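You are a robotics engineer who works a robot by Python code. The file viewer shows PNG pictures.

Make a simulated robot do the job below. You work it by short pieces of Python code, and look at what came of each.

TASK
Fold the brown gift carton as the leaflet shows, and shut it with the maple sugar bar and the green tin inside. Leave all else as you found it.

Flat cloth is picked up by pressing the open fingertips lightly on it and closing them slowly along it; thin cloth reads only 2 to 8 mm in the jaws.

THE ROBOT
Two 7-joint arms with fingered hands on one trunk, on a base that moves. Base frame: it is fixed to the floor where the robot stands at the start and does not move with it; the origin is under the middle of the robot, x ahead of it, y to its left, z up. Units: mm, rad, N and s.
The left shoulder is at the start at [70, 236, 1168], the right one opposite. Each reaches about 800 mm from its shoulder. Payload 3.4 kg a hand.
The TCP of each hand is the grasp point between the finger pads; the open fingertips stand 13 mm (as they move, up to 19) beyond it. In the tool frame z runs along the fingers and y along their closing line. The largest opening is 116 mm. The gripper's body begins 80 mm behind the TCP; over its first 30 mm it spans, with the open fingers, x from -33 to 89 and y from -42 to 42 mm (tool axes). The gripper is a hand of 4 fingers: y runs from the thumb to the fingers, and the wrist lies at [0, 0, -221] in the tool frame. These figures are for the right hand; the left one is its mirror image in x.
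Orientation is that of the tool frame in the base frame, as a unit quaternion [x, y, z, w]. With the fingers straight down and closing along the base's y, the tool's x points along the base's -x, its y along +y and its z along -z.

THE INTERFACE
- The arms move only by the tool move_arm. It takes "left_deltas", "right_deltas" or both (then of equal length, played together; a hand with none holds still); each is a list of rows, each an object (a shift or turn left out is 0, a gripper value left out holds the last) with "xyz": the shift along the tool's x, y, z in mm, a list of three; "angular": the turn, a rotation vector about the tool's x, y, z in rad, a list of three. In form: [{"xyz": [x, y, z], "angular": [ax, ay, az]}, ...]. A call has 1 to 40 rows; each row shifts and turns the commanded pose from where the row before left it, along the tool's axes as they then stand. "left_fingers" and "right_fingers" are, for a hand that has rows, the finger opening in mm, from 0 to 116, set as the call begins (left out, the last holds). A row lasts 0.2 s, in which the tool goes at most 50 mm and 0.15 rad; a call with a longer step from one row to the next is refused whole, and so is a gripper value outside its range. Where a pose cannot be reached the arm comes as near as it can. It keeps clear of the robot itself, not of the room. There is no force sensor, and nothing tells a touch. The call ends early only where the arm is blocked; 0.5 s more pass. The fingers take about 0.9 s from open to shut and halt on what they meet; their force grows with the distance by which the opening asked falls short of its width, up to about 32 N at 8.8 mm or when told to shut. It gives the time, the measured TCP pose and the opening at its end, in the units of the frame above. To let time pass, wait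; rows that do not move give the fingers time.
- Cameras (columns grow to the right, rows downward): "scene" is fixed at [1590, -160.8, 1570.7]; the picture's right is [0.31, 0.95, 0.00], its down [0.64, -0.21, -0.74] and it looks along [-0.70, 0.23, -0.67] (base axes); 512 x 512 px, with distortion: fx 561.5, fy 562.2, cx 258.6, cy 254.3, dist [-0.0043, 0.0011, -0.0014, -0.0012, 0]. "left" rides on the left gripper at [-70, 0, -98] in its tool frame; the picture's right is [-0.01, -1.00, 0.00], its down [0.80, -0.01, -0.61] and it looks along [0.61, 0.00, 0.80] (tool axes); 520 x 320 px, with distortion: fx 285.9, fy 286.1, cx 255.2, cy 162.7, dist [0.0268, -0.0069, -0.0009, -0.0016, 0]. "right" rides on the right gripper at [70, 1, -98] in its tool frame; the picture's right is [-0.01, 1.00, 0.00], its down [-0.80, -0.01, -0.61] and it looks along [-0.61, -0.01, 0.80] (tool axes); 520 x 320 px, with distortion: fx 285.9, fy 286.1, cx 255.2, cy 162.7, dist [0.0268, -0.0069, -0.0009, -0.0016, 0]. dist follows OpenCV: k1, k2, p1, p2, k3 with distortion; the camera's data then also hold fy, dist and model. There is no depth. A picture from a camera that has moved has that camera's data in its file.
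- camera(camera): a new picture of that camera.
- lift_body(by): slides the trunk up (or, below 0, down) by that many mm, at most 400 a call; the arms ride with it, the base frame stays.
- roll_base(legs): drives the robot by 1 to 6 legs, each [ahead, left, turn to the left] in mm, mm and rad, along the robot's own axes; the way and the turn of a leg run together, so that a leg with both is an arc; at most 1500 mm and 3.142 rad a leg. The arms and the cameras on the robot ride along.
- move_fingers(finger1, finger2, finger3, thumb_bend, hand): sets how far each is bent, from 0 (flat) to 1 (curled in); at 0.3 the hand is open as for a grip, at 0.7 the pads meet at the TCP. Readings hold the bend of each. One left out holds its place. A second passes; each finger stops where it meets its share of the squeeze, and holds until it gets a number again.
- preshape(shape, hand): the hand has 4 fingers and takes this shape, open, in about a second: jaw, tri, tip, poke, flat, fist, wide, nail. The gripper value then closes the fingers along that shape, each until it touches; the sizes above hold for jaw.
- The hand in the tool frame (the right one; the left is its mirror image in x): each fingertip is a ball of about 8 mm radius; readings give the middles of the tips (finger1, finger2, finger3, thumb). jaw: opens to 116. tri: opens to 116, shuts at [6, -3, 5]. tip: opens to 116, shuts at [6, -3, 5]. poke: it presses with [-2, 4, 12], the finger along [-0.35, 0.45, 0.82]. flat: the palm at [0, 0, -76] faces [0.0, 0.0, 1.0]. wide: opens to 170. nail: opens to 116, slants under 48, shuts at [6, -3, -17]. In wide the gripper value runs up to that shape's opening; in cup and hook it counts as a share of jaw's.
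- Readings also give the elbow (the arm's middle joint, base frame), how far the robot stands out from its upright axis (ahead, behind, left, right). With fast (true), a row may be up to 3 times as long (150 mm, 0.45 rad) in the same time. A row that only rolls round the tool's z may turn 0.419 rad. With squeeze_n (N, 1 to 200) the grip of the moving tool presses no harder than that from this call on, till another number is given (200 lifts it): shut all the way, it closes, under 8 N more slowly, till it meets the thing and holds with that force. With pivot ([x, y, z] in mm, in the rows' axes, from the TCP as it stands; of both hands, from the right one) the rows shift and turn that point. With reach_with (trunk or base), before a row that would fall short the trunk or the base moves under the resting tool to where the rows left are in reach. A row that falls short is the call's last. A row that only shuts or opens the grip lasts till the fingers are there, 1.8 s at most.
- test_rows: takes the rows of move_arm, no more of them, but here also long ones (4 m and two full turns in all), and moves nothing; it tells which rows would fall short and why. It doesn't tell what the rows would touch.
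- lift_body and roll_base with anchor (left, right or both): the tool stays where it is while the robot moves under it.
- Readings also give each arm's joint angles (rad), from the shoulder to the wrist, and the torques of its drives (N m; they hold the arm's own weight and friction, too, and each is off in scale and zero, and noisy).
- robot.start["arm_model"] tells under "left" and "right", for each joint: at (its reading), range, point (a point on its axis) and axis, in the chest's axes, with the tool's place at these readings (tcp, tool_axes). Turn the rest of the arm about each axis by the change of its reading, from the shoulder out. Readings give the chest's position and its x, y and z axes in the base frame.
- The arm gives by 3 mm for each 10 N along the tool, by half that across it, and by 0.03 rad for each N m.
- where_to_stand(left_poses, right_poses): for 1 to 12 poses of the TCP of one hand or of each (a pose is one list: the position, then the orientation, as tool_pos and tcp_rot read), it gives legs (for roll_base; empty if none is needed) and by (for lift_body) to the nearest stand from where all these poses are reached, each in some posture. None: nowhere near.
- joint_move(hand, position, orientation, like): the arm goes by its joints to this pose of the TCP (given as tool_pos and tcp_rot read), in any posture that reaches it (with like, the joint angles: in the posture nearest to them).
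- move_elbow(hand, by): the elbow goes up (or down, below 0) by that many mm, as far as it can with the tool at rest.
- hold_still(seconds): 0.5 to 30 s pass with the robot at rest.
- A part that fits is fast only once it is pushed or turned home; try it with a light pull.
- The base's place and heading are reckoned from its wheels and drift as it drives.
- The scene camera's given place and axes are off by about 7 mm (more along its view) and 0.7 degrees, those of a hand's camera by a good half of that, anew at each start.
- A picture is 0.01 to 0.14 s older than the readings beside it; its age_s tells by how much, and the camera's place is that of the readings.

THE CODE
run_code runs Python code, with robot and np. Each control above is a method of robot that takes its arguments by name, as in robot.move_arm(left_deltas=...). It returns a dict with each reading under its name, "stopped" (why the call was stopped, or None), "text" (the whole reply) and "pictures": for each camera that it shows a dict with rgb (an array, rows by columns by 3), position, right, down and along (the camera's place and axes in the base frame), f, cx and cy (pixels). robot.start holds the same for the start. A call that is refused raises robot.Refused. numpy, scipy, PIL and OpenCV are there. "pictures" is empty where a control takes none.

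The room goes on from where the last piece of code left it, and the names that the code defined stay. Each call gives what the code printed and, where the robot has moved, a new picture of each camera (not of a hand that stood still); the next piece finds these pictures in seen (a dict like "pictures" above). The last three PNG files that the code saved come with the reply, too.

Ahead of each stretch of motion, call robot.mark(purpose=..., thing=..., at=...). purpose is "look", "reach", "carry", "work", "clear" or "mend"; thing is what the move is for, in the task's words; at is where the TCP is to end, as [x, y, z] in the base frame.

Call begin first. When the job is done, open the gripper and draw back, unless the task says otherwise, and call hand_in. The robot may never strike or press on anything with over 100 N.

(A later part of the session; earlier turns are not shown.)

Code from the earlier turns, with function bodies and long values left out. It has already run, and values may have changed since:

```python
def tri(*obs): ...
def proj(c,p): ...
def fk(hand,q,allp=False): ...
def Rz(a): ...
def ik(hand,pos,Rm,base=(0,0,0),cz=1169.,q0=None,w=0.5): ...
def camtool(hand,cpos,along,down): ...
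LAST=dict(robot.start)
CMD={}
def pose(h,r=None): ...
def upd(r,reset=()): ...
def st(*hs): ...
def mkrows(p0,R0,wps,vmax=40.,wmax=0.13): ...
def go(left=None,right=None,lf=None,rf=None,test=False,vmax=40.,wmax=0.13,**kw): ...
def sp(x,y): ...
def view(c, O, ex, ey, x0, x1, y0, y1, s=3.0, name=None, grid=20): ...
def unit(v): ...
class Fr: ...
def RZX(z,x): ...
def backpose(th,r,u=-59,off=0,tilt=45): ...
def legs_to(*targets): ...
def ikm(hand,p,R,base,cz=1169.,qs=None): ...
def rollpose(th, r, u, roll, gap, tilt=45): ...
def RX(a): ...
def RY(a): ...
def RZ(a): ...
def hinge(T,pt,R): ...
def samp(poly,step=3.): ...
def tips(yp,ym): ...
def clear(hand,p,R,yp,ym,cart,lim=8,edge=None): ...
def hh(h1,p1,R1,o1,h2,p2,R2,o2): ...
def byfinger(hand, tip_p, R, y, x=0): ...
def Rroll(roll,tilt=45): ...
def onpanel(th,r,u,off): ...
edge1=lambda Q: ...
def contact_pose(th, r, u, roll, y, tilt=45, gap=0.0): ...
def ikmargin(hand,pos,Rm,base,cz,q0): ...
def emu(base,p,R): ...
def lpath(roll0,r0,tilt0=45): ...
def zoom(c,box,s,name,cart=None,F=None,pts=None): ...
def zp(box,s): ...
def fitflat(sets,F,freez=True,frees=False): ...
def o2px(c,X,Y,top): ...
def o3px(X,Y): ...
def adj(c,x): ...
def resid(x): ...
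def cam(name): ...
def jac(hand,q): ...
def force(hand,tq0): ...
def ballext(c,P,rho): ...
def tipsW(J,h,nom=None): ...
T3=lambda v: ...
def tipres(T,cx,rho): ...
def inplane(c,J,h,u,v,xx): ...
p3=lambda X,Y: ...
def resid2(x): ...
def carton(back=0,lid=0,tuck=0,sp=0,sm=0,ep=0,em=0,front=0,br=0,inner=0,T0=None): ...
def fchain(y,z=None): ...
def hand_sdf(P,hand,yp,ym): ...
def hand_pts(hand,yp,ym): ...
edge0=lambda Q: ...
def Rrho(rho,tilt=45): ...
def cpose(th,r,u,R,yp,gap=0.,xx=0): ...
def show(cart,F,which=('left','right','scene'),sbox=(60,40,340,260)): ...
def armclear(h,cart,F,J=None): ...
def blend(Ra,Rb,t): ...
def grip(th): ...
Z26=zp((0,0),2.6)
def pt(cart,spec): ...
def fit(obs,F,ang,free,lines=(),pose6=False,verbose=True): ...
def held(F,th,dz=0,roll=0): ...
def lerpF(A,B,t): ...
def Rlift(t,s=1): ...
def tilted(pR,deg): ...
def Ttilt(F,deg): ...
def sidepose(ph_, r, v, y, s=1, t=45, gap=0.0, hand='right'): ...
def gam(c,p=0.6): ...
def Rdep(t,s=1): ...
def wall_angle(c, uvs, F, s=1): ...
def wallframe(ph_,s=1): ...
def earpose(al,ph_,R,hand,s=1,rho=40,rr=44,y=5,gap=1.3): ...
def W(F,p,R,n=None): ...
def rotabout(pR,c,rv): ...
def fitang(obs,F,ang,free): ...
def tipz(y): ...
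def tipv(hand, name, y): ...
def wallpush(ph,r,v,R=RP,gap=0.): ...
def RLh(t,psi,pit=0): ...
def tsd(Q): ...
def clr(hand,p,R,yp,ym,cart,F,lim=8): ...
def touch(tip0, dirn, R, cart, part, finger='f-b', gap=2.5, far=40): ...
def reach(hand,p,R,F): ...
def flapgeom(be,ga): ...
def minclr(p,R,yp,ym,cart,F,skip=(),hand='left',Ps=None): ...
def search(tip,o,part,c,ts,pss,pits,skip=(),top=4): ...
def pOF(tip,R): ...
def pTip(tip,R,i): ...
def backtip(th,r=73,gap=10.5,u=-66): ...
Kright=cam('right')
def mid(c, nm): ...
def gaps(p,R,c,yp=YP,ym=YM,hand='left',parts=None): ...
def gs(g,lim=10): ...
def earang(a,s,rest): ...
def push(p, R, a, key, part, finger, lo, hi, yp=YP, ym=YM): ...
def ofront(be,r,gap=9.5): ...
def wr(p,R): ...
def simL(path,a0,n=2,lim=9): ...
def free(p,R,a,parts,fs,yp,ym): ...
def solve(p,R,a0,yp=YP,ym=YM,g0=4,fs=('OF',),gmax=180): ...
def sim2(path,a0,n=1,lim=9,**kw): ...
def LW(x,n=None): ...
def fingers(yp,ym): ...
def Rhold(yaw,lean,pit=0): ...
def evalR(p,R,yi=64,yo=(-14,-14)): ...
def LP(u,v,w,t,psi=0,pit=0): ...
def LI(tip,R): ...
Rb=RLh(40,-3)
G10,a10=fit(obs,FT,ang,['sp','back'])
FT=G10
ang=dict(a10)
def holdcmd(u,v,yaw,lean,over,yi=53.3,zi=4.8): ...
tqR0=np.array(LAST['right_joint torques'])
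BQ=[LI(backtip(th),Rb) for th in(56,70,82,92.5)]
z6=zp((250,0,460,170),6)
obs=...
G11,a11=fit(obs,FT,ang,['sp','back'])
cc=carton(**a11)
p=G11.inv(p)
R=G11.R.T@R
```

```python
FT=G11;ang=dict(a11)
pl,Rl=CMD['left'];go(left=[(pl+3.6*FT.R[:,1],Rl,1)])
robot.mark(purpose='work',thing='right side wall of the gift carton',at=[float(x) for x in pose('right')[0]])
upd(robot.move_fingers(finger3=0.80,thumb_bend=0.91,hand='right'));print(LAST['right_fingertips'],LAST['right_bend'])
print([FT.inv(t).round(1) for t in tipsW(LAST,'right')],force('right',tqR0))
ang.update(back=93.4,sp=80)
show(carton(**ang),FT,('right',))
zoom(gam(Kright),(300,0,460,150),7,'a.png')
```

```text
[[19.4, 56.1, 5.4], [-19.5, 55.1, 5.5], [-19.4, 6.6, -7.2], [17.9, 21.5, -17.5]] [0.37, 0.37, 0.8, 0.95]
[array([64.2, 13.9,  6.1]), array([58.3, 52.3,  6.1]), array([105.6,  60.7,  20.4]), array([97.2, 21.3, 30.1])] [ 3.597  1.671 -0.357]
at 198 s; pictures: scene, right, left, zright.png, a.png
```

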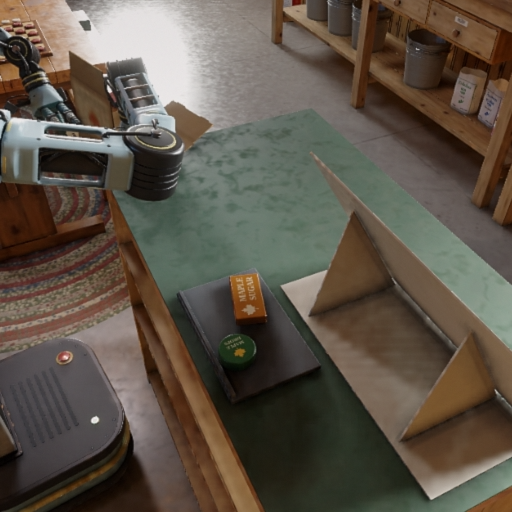

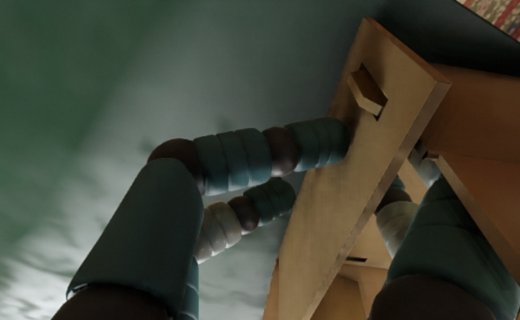

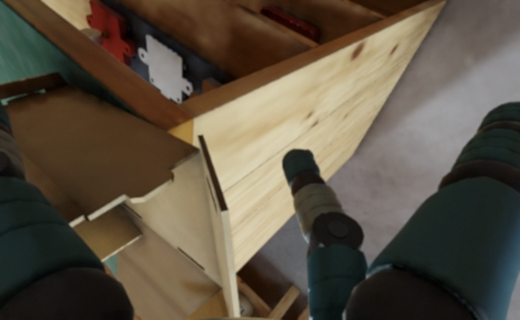

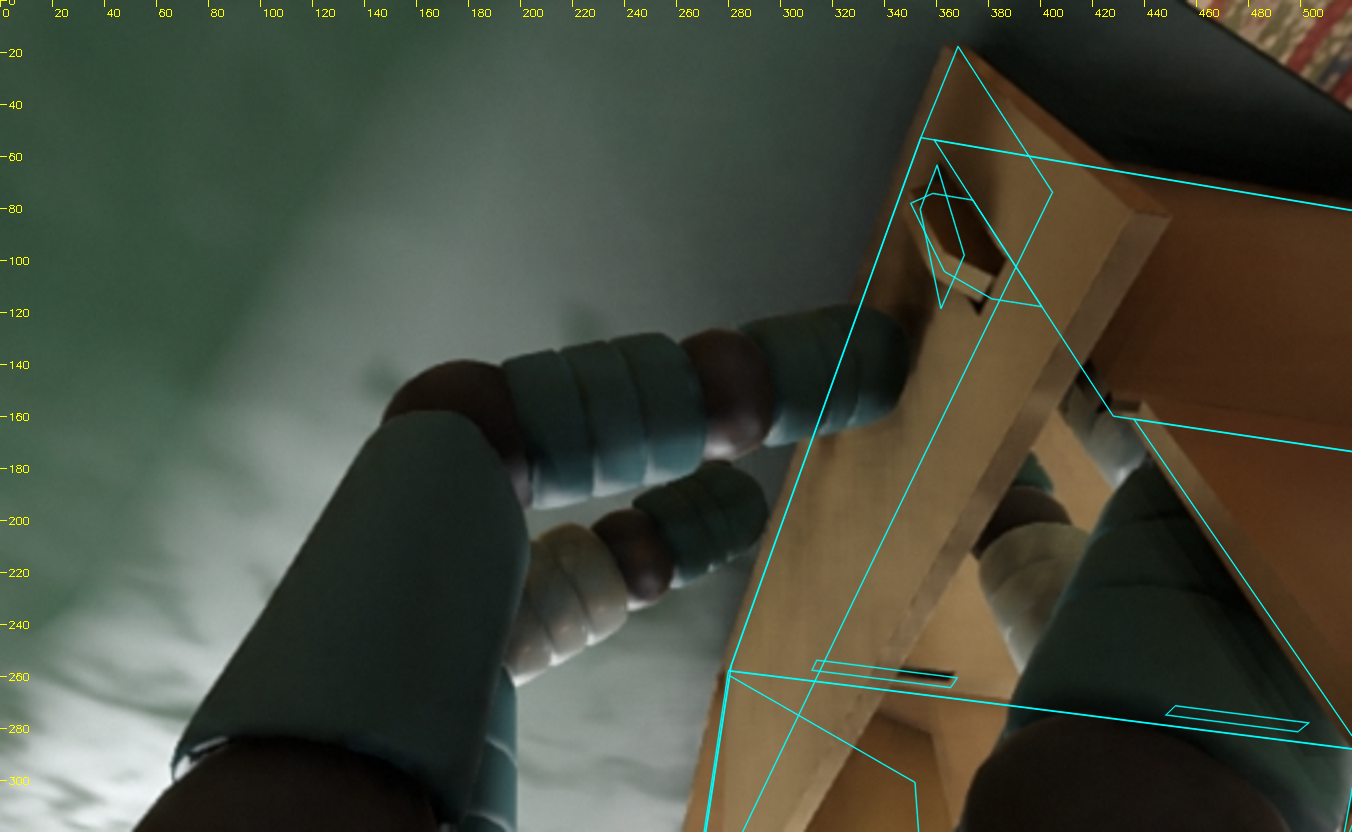

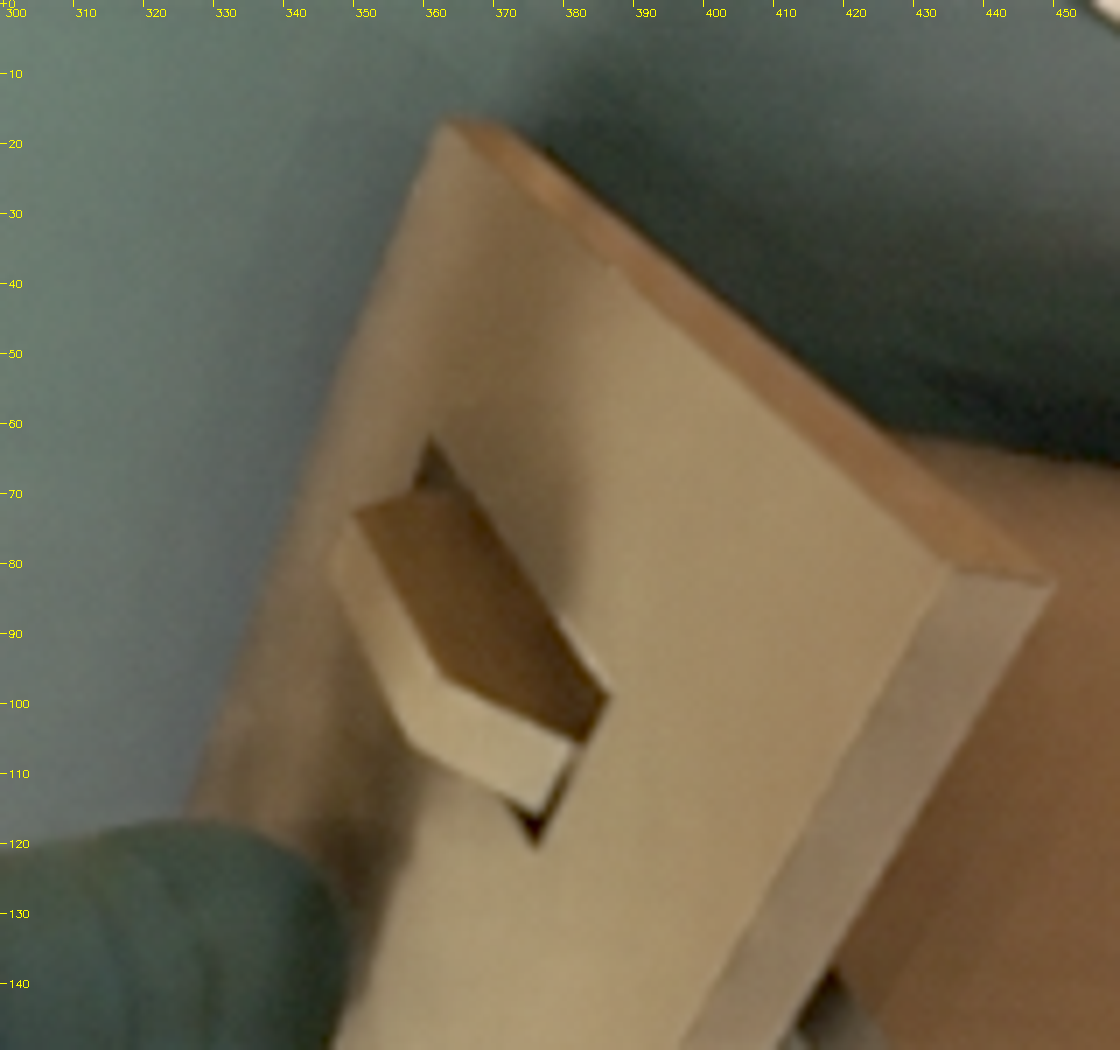

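```python
ang.update(sp=90,front=12)
show(carton(**ang),FT,('scene',))
OFT=np.array([19.,-24.3,14.1])
def gmin(g,fs,ps): return min(v for k,v in g.items() if k[0] in fs and k[1] in ps)
for be,r_ in[(12,52),(30,52),(45,50),(55,48),(62,47),(68,47)]:
    a={**ang,'front':be,'sm':32};a['em']=earang(a,-1,53);c=carton(**a);out=[]
    for t in(55,65,75,85):
        for ps in(0,8):
            p,R=LP(-76,*ofront(be,r_,9),t,ps);g=gaps(p,R,c)
            K=p+R@np.array([-19,-50,-60.])
            out.append('t%d ps%d: ON %.0f (v%.0f) bd %.0f OF %.0f d%.0f'%(t,ps,gmin(g,['ON'],['sidem','earm']),K[1],gmin(g,['body','cam','IN','IF'],list(c)),gmin(g,['OF'],['sidem','earm']),wr(p,R)))
    print(be,a['em'],' | '.join(out))
```

```text
12 53.0 t55 ps0: ON 10 (v148) bd 20 OF 29 d443 | t55 ps8: ON -2 (v138) bd 13 OF 22 d420 | t65 ps0: ON 15 (v148) bd 19 OF 33 d458 | t65 ps8: ON 4 (v138) bd 10 OF 29 d432 | t75 ps0: ON 22 (v148) bd 20 OF 33 d477 | t75 ps8: ON 12 (v138) bd 9 OF 32 d450 | t85 ps0: ON 31 (v148) bd 22 OF 33 d499 | t85 ps8: ON 23 (v138) bd 12 OF 33 d471
30 53.0 t55 ps0: ON 7 (v145) bd 29 OF 20 d435 | t55 ps8: ON -4 (v135) bd 25 OF 13 d411 | t65 ps0: ON 10 (v145) bd 26 OF 21 d449 | t65 ps8: ON -1 (v135) bd 19 OF 19 d423 | t75 ps0: ON 15 (v145) bd 24 OF 21 d467 | t75 ps8: ON 5 (v135) bd 14 OF 21 d440 | t85 ps0: ON 21 (v145) bd 25 OF 21 d488 | t85 ps8: ON 13 (v135) bd 13 OF 21 d460
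45 53.0 t55 ps0: ON 1 (v137) bd 35 OF 9 d425 | t55 ps8: ON -6 (v127) bd 33 OF 4 d401 | t65 ps0: ON 4 (v137) bd 31 OF 9 d438 | t65 ps8: ON -4 (v127) bd 25 OF 8 d412 | t75 ps0: ON 7 (v137) bd 27 OF 9 d456 | t75 ps8: ON 1 (v127) bd 19 OF 9 d428 | t85 ps0: ON 13 (v137) bd 26 OF 9 d476 | t85 ps8: ON 7 (v127) bd 14 OF 9 d448
55 58.0 t55 ps0: ON -2 (v130) bd 37 OF 5 d417 | t55 ps8: ON -7 (v120) bd 37 OF -0 d393 | t65 ps0: ON 1 (v130) bd 34 OF 5 d430 | t65 ps8: ON -5 (v120) bd 29 OF 4 d404 | t75 ps0: ON 4 (v130) bd 29 OF 5 d448 | t75 ps8: ON -1 (v120) bd 21 OF 5 d420 | t85 ps0: ON 9 (v130) bd 26 OF 5 d468 | t85 ps8: ON 4 (v120) bd 16 OF 5 d440
62 65.0 t55 ps0: ON -2 (v126) bd 28 OF 5 d411 | t55 ps8: ON -8 (v115) bd 28 OF -1 d387 | t65 ps0: ON 1 (v126) bd 31 OF 5 d425 | t65 ps8: ON -5 (v115) bd 31 OF 2 d398 | t75 ps0: ON 3 (v126) bd 30 OF 5 d442 | t75 ps8: ON -3 (v115) bd 22 OF 5 d414 | t85 ps0: ON 7 (v126) bd 27 OF 5 d462 | t85 ps8: ON 2 (v115) bd 18 OF 5 d434
68 70.0 t55 ps0: ON -3 (v121) bd 21 OF 4 d406 | t55 ps8: ON -9 (v111) bd 21 OF -2 d382 | t65 ps0: ON -1 (v121) bd 24 OF 5 d420 | t65 ps8: ON -6 (v111) bd 25 OF 0 d393 | t75 ps0: ON 2 (v121) bd 28 OF 5 d437 | t75 ps8: ON -4 (v111) bd 24 OF 2 d409 | t85 ps0: ON 6 (v121) bd 27 OF 5 d457 | t85 ps8: ON 1 (v111) bd 19 OF 5 d429
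at 198 s; pictures: zscene.png
```

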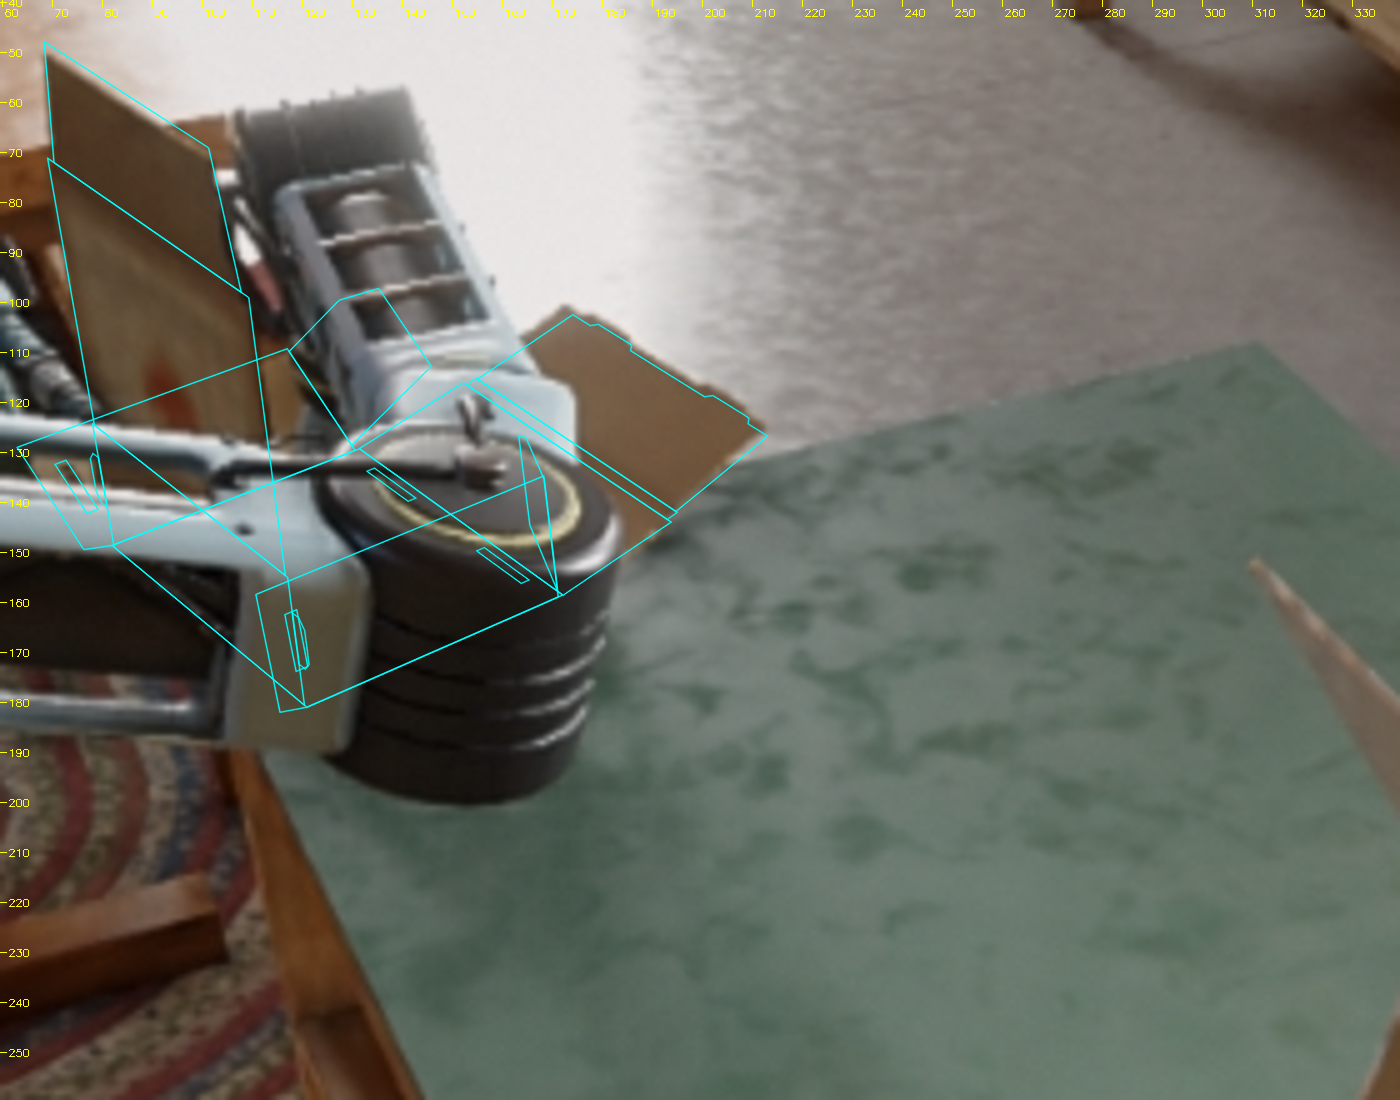

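```python
ang.update(front=15,sm=32,em=53,ep=67,back=90)
pc,Rc=FT.inv(CMD['left'][0]),FT.R.T@CMD['left'][1];x0=(*(pc+Rc@OFT),40,-3);print(np.round(x0,1))
pathA=[x0,(x0[0]-14,x0[1]-8,x0[2],41,-3),(-180,-14,-16,46,-3),(-178,50,-12,58,0),(-140,130,-6,75,3),(-102,178,-2,84,6),(-75,184,-1,85,6)]
c0=carton(**ang)
for i in range(len(pathA)-1):
    for k in(1,2,3):
        x=np.array(pathA[i])+(np.array(pathA[i+1])-pathA[i])*k/3;p,R=LP(*x);print(x.round(),'d%.0f'%wr(p,R),gs(gaps(p,R,c0),15))
pRc,RRc=FT.inv(pose('right')[0]),FT.R.T@pose('right')[1]
pathB=[(u,*ofront(be,r_,9.0),t,ps) for be,r_,u,t,ps in [(15,50,-75,85,6),(25,50,-75,85,6),(35,49,-75,85,6),(45,49,-75,85,6),(55,49,-75,85,6),(65,50,-75,82,5),(75,52,-75,73,3),(83,54,-74,62,1),(88,55,-68,52,0)]]
pathC=[(-60,143.5,56,48,0),(-52,143,60,48,0),(-46,143,69,51,0),(-43,142.5,82,57,0),(-44,141,94,63,0),(-45,139,102,67,0)]
a=sim2([pathB[0]]+pathB+pathC,ang,1,12)
go(left=[LW(x) for x in pathA[1:]+pathB+pathC],test=True);
```

```text
[-138.2   -0.9  -20.6   40.    -3. ]
[-143.   -4.  -21.   40.   -3.] d275 IF/back 5 IF/lid -3
[-148.   -6.  -21.   41.   -3.] d275 IF/back 7 IF/lid 0
[-152.   -9.  -21.   41.   -3.] d275 IF/back 9 IF/lid 4
[-161.  -11.  -19.   43.   -3.] d279 IF/back 14 IF/lid 9
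[-171.  -12.  -18.   44.   -3.] d285 
[-180.  -14.  -16.   46.   -3.] d291 
[-179.    7.  -15.   50.   -2.] d315 
[-179.   29.  -13.   54.   -1.] d339 
[-178.   50.  -12.   58.    0.] d362 
[-165.   77.  -10.   64.    1.] d389 
[-153.  103.   -8.   69.    2.] d415 
[-140.  130.   -6.   75.    3.] d441 
[-127.  146.   -5.   78.    4.] d453 
[-115.  162.   -3.   81.    5.] d465 
[-102.  178.   -2.   84.    6.] d477 OF/front 13
[-93. 180.  -2.  84.   6.] d477 OF/front 7
[-84. 182.  -1.  85.   6.] d477 OF/front 5 OF/bridge 14
[-75. 184.  -1.  85.   6.] d478 cam/sidem 15 OF/front 6 OF/bridge 12
[-75. 184.   4.  85.   6.] be 15 ga 4 sm 32 ON [-102.  143.  -61.] d475  | R: 
[-75. 183.  13.  85.   6.] be 25 ga 4 sm 32 ON [-102.  142.  -52.] d469  | R: 
[-75. 179.  21.  85.   6.] be 35 ga 4 sm 32 ON [-102.  138.  -45.] d462  | R: 
[-75. 175.  28.  85.   6.] be 46 ga 4 sm 32 ON [-102.  133.  -37.] d454 ON/earm 9 | R: 
[-75. 169.  35.  85.   6.] be 56 ga 4 sm 32 ON [-102.  128.  -30.] d446 ON/earm 7 | R: 
[-75. 163.  42.  82.   5.] be 66 ga 4 sm 33 ON [-106.  122.  -22.] d435 ON/earm 7 | R: 
[-75. 156.  48.  73.   3.] be 77 ga 4 sm 37 ON [-117.  115.  -10.] d416 ON/earm 10 | R: 
[-74. 149.  53.  62.   1.] be 85 ga 4 sm 42 ON [-127.  110.    5.] d398  | R: 
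[-68. 144.  55.  52.   0.] be 89 ga 4 sm 49 ON [-129.  106.   17.] d385  | R: 
[-60. 144.  56.  48.   0.] be 90 ga 4 sm 58 ON [-124.  106.   22.] d380  | R: 
[-52. 143.  60.  48.   0.] be 90 ga 6 sm 66 ON [-116.  105.   26.] d379  | R: 
[-46. 143.  69.  51.   0.] be 90 ga 4 sm 73 ON [-108.  105.   32.] d379  | R: 
[-43. 142.  82.  57.   0.] be 90 ga 4 sm 81 ON [-101.  104.   39.] d380  | R: 
[-44. 141.  94.  63.   0.] be 90 ga 6 sm 87 ON [-97. 103.  45.] d381  | R: 
[-45. 139. 102.  67.   0.] be 90 ga 8 sm 90 ON [-95. 101.  49.] d381  | R: 
28 rows: every row is in reach
left fingertips at the last pose, as now bent (base frame): [[413.0, -89.0, 1083.0], [397.0, -55.0, 1086.0], [377.0, -63.0, 966.0], [347.0, -118.0, 913.0]]
at 198 s; pictures: scene
```

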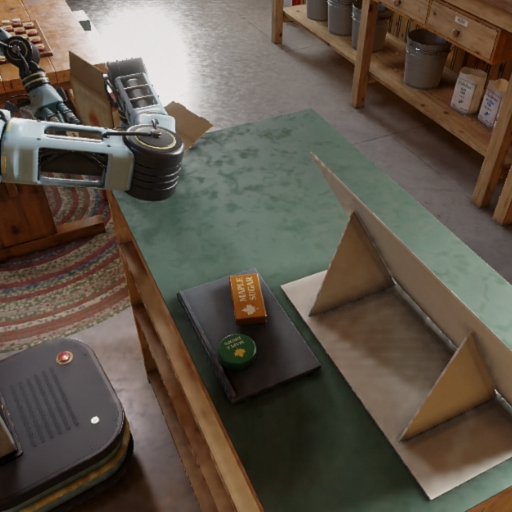

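```python
robot.mark(purpose='work',thing='right side wall of the gift carton',at=[float(x) for x in pose('right')[0]])
upd(robot.move_fingers(finger3=0.85,hand='right'))
wp=[LW(pathA[1],1)]+[LW(x) for x in pathA[2:-1]]+[LW(pathA[-1],2)]
robot.mark(purpose='reach',thing='front wall of the gift carton',at=[float(x) for x in wp[-1][0]])
go(left=wp,wmax=0.145);st()
print([FT.inv(t).round(1) for t in tipsW(LAST,'left')],LAST['left_bend'],LAST['right_bend'],[FT.inv(t).round(1) for t in tipsW(LAST,'right')])
show(carton(**ang),FT,('left','right'))
```

```text
left pos [332.4 -58.1 889.3] err [ 2.885 -3.115  0.864] rot err [-0.003 -0.    -0.004] w 168.8 
   q [0.52, 0.984, -0.942, 1.398, -0.328, 0.997, 1.176] tq [8.4, 4.94, 5.33, 3.03, 0.68, 0.32, 0.12]
right pos [559.5 -87.7 876.3] err [-0.33   1.313 10.373] rot err [-0.023  0.048 -0.005] w 25.7 
   q [1.265, 0.431, -1.482, 1.826, -1.873, 1.627, 2.62] tq [4.36, -0.34, -2.55, -0.09, -0.45, 0.35, -0.18]
base [625.6, -491.0, 1.826] chest [625.6, -493.2, 1172.6] t 202.8
[array([-85. , 140.8, 118.6]), array([-88.1, 178.2, 117.7]), array([-73.5, 179.8,  -0.1]), array([-100.4,  138.4,  -65.2])] [0.01, 0.0, 0.56, 0.0] [0.39, 0.39, 0.83, 0.88] [array([63.6, 14.2,  7.3]), array([58. , 52. ,  5.7]), array([98.8, 58.6, 25.4]), array([100.1,  20.8,  21.6])]
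at 203 s; pictures: scene, left, zleft.png, zright.png
```

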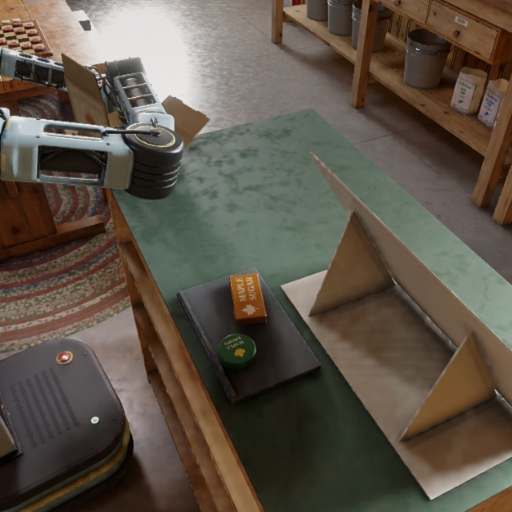

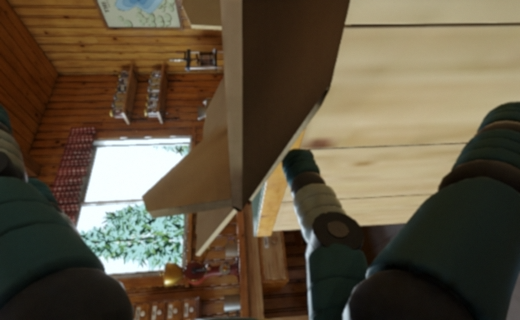

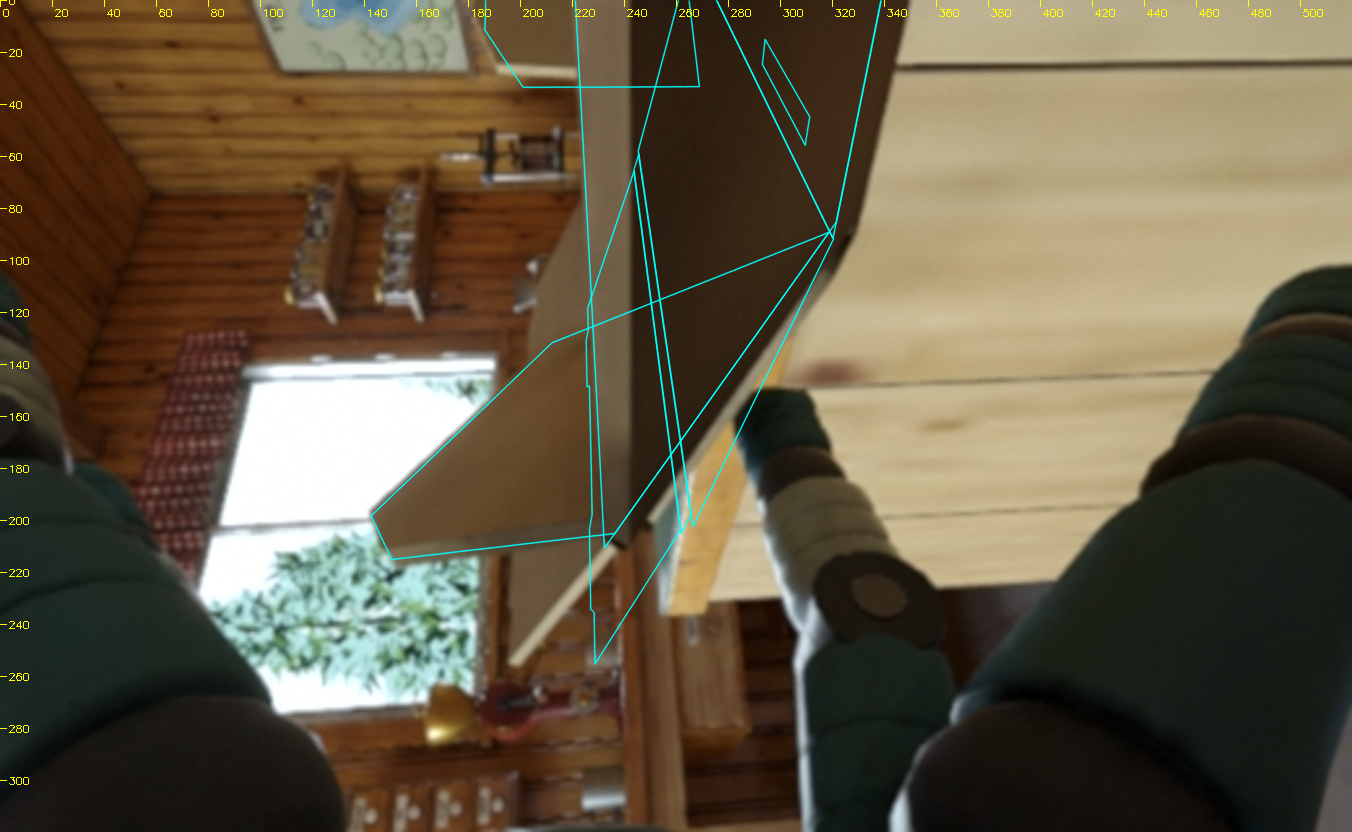

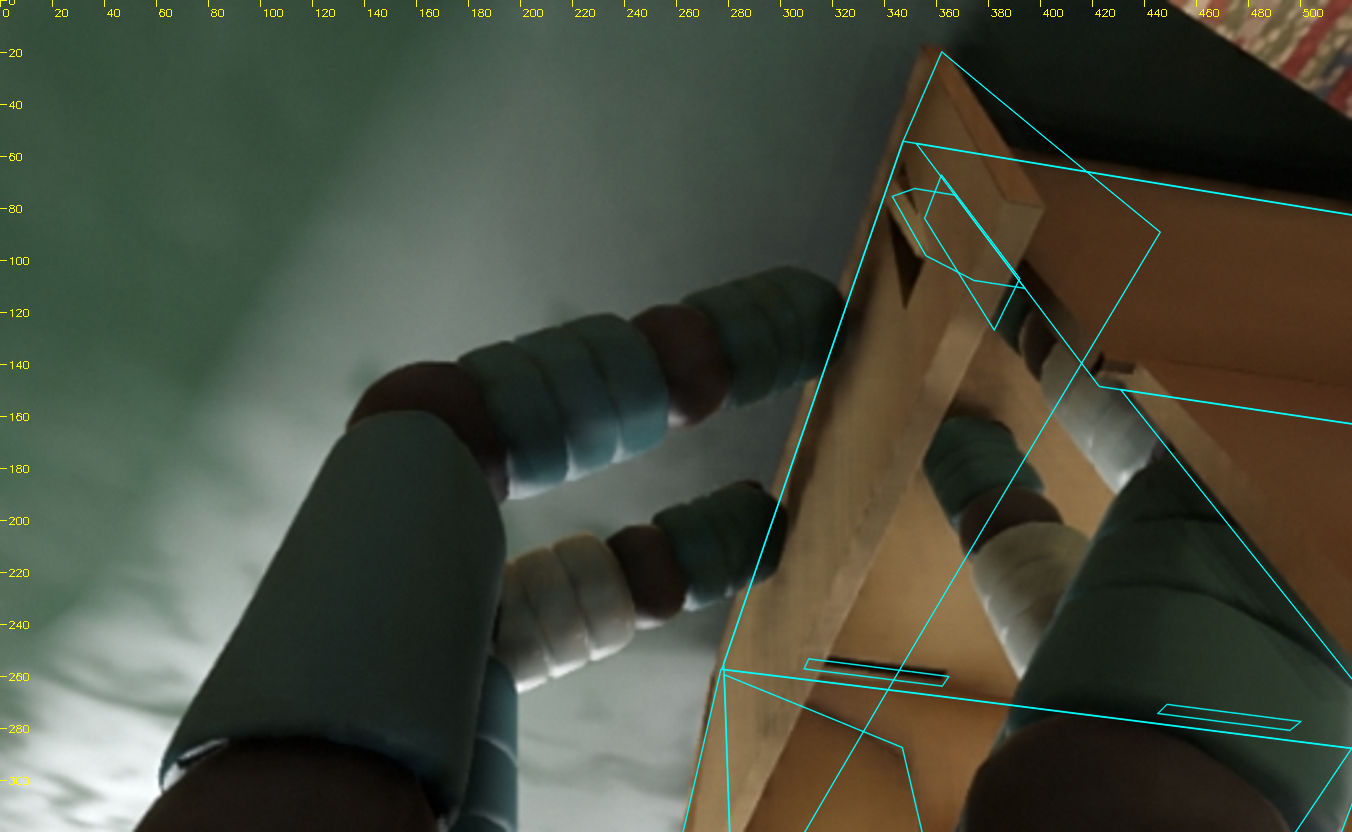

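```python
def LW(x,n=None,d=(0,0,0)):
    p,R=LP(*x);return W(FT,p+d,R,n)
DL=np.array([-1,2.5,0.])
tqL=np.array(LAST['left_joint torques']);tqR0=np.array(LAST['right_joint torques'])
x1=(-75,*ofront(31,49.5,9),85,6)
robot.mark(purpose='work',thing='front wall of the gift carton',at=[float(x) for x in LW(pathB[3],d=DL)[0]])
go(left=[LW(x1,2,DL)])
upd(robot.move_fingers(finger3=0.87,thumb_bend=0.94,hand='right'));print(LAST['right_bend'],LAST['left_bend'])
Kright=cam('right');zoom(gam(Kright),(200,0,520,320),3.5,'a.png')
print([FT.inv(t).round(1) for t in tipsW(LAST,'left')],[FT.inv(t).round(1) for t in tipsW(LAST,'right')],force('left',tqL))
ang.update(front=31,sp=84,ep=72)
show(carton(**ang),FT,('left',))
```

```text
[0.36, 0.37, 0.86, 0.96] [0.01, 0.0, 0.53, 0.0]
[array([-86.2, 141.5, 136. ]), array([-89.3, 178.9, 135.1]), array([-75.3, 180.1,  14.1]), array([-102.1,  139. ,  -47.8])] [array([61. , 12.2,  5.2]), array([55. , 50.4,  5.6]), array([96.8, 58.4, 26.8]), array([97. , 19.8, 27.7])] [-0.402  0.791 -1.96 ]
at 205 s; pictures: scene, left, a.png, zleft.png
```

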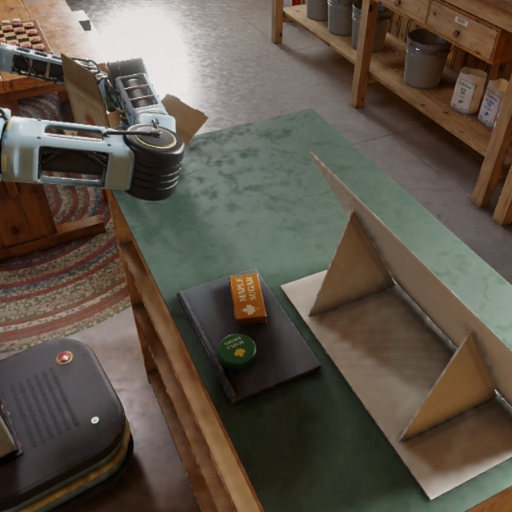

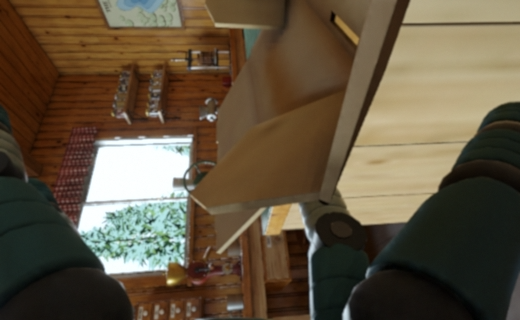

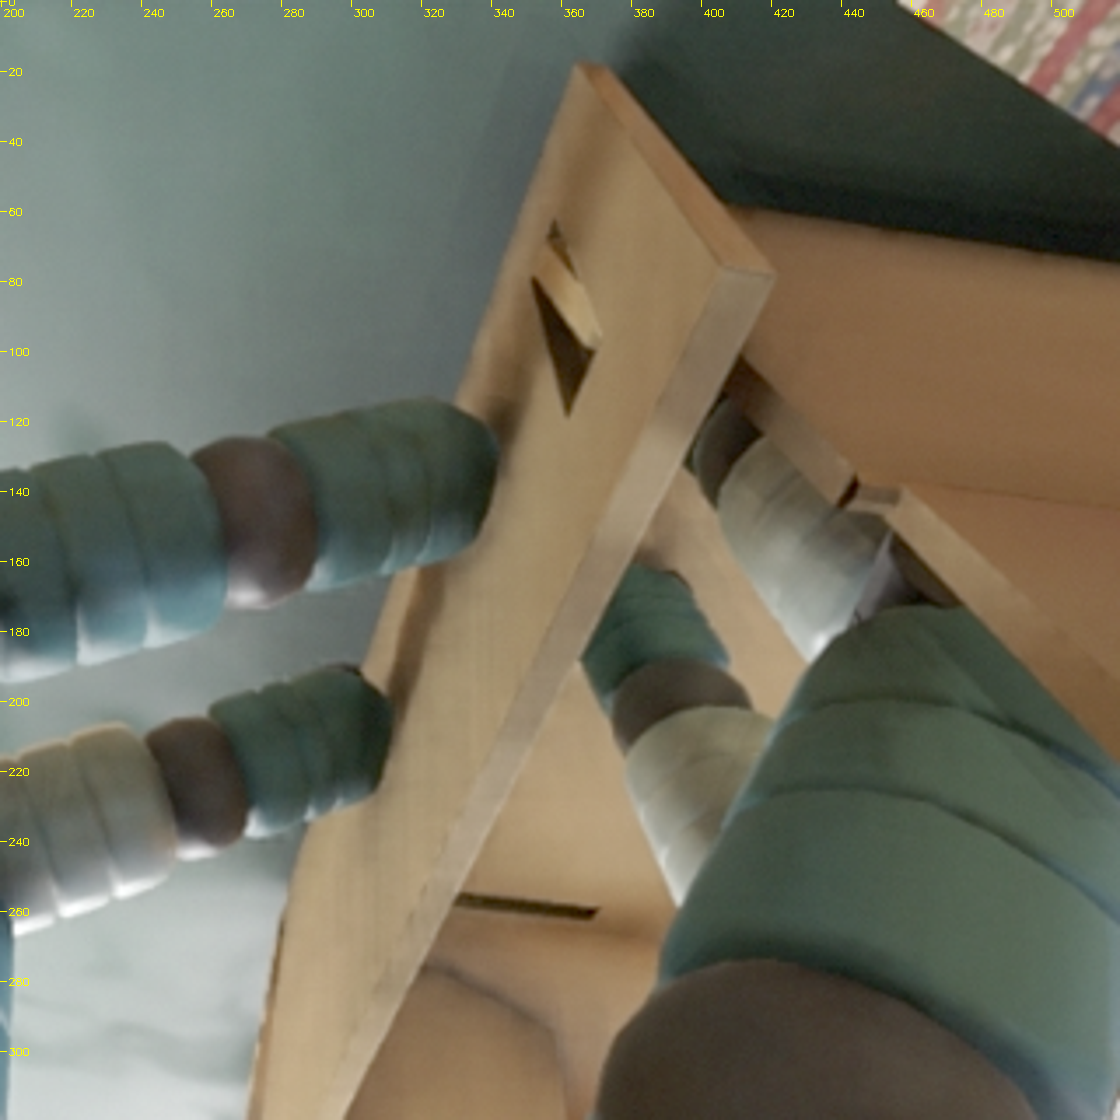

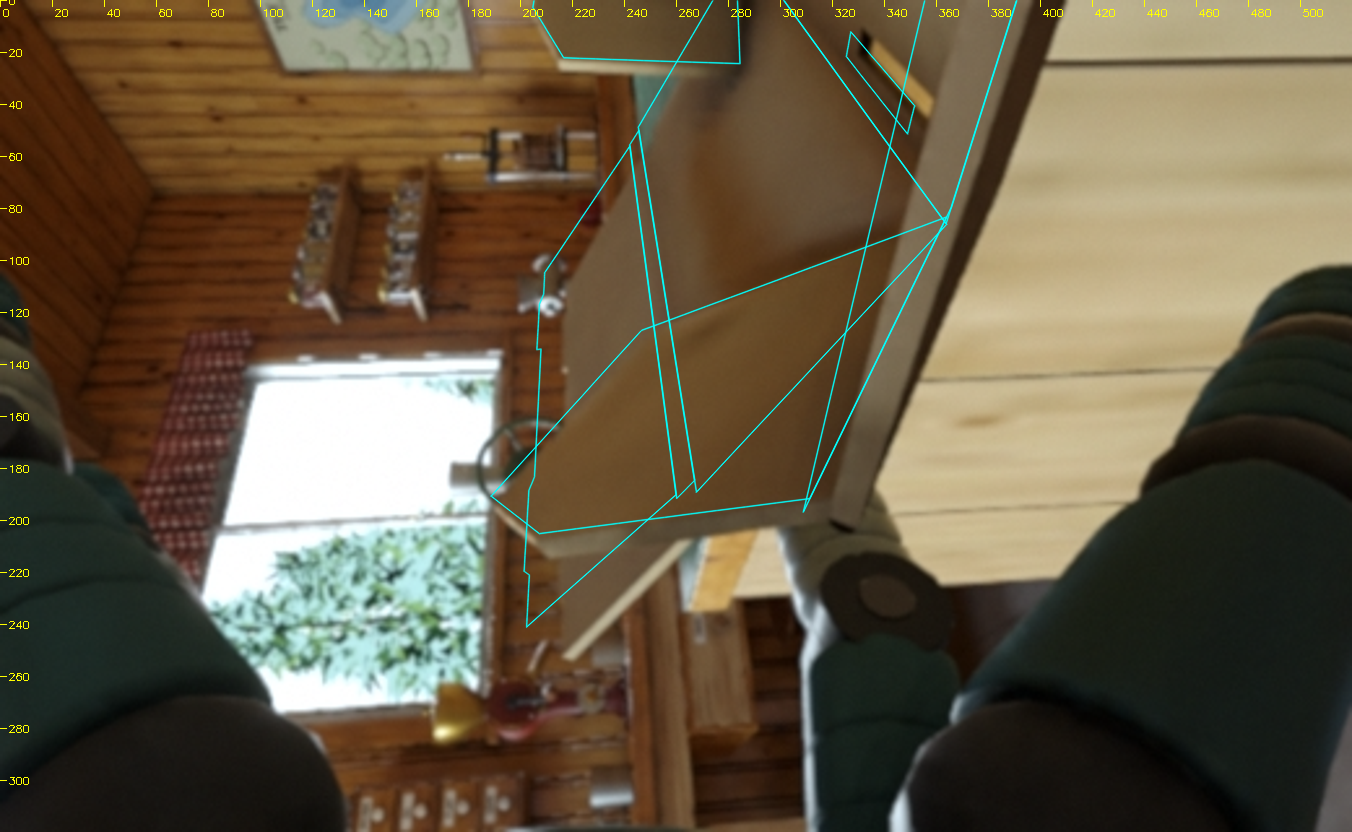

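```python
DL=np.array([-2,1.,1.5])
go(left=[LW(pathB[3],3,DL)]);st();print(LAST['right_bend'],LAST['left_bend'],LAST['left_fingertips'][2])
print([FT.inv(t).round(1) for t in tipsW(LAST,'left')],[FT.inv(t).round(1) for t in tipsW(LAST,'right')],force('left',tqL))
ang.update(front=43,sp=88,ep=82)
show(carton(**ang),FT)
```

```text
left pos [331.  -64.5 917.8] err [-0.067 -0.934 -1.421] rot err [-0.001  0.    -0.002] w 168.8 
   q [0.515, 1.072, -0.922, 1.524, -0.307, 0.951, 1.22] tq [8.66, 4.82, 5.42, 4.01, 0.7, 0.39, 0.2]
right pos [556.5 -89.  875.6] err [-3.33   0.013  9.673] rot err [-0.026  0.047 -0.003] w 25.0 
   q [1.264, 0.428, -1.484, 1.824, -1.874, 1.627, 2.62] tq [5.18, 1.97, -2.29, -0.84, -0.84, 1.29, -0.16]
base [625.6, -491.0, 1.826] chest [624.4, -492.9, 1173.1] t 206.6
[0.39, 0.39, 0.86, 0.95] [0.01, 0.0, 0.53, 0.0] [19.7, -28.7, 14.2]
[array([-88.9, 135.3, 147.1]), array([-92. , 172.7, 146.2]), array([-77.8, 175.3,  23.9]), array([-104.2,  133.2,  -36.8])] [array([60.3, 14.9,  6.7]), array([54.1, 51.1,  6.1]), array([94.2, 57.9, 30.8]), array([94.8, 21.2, 25.3])] [-0.958 -0.08  -0.545]
at 207 s; pictures: scene, right, left, zleft.png, zright.png, zscene.png
```

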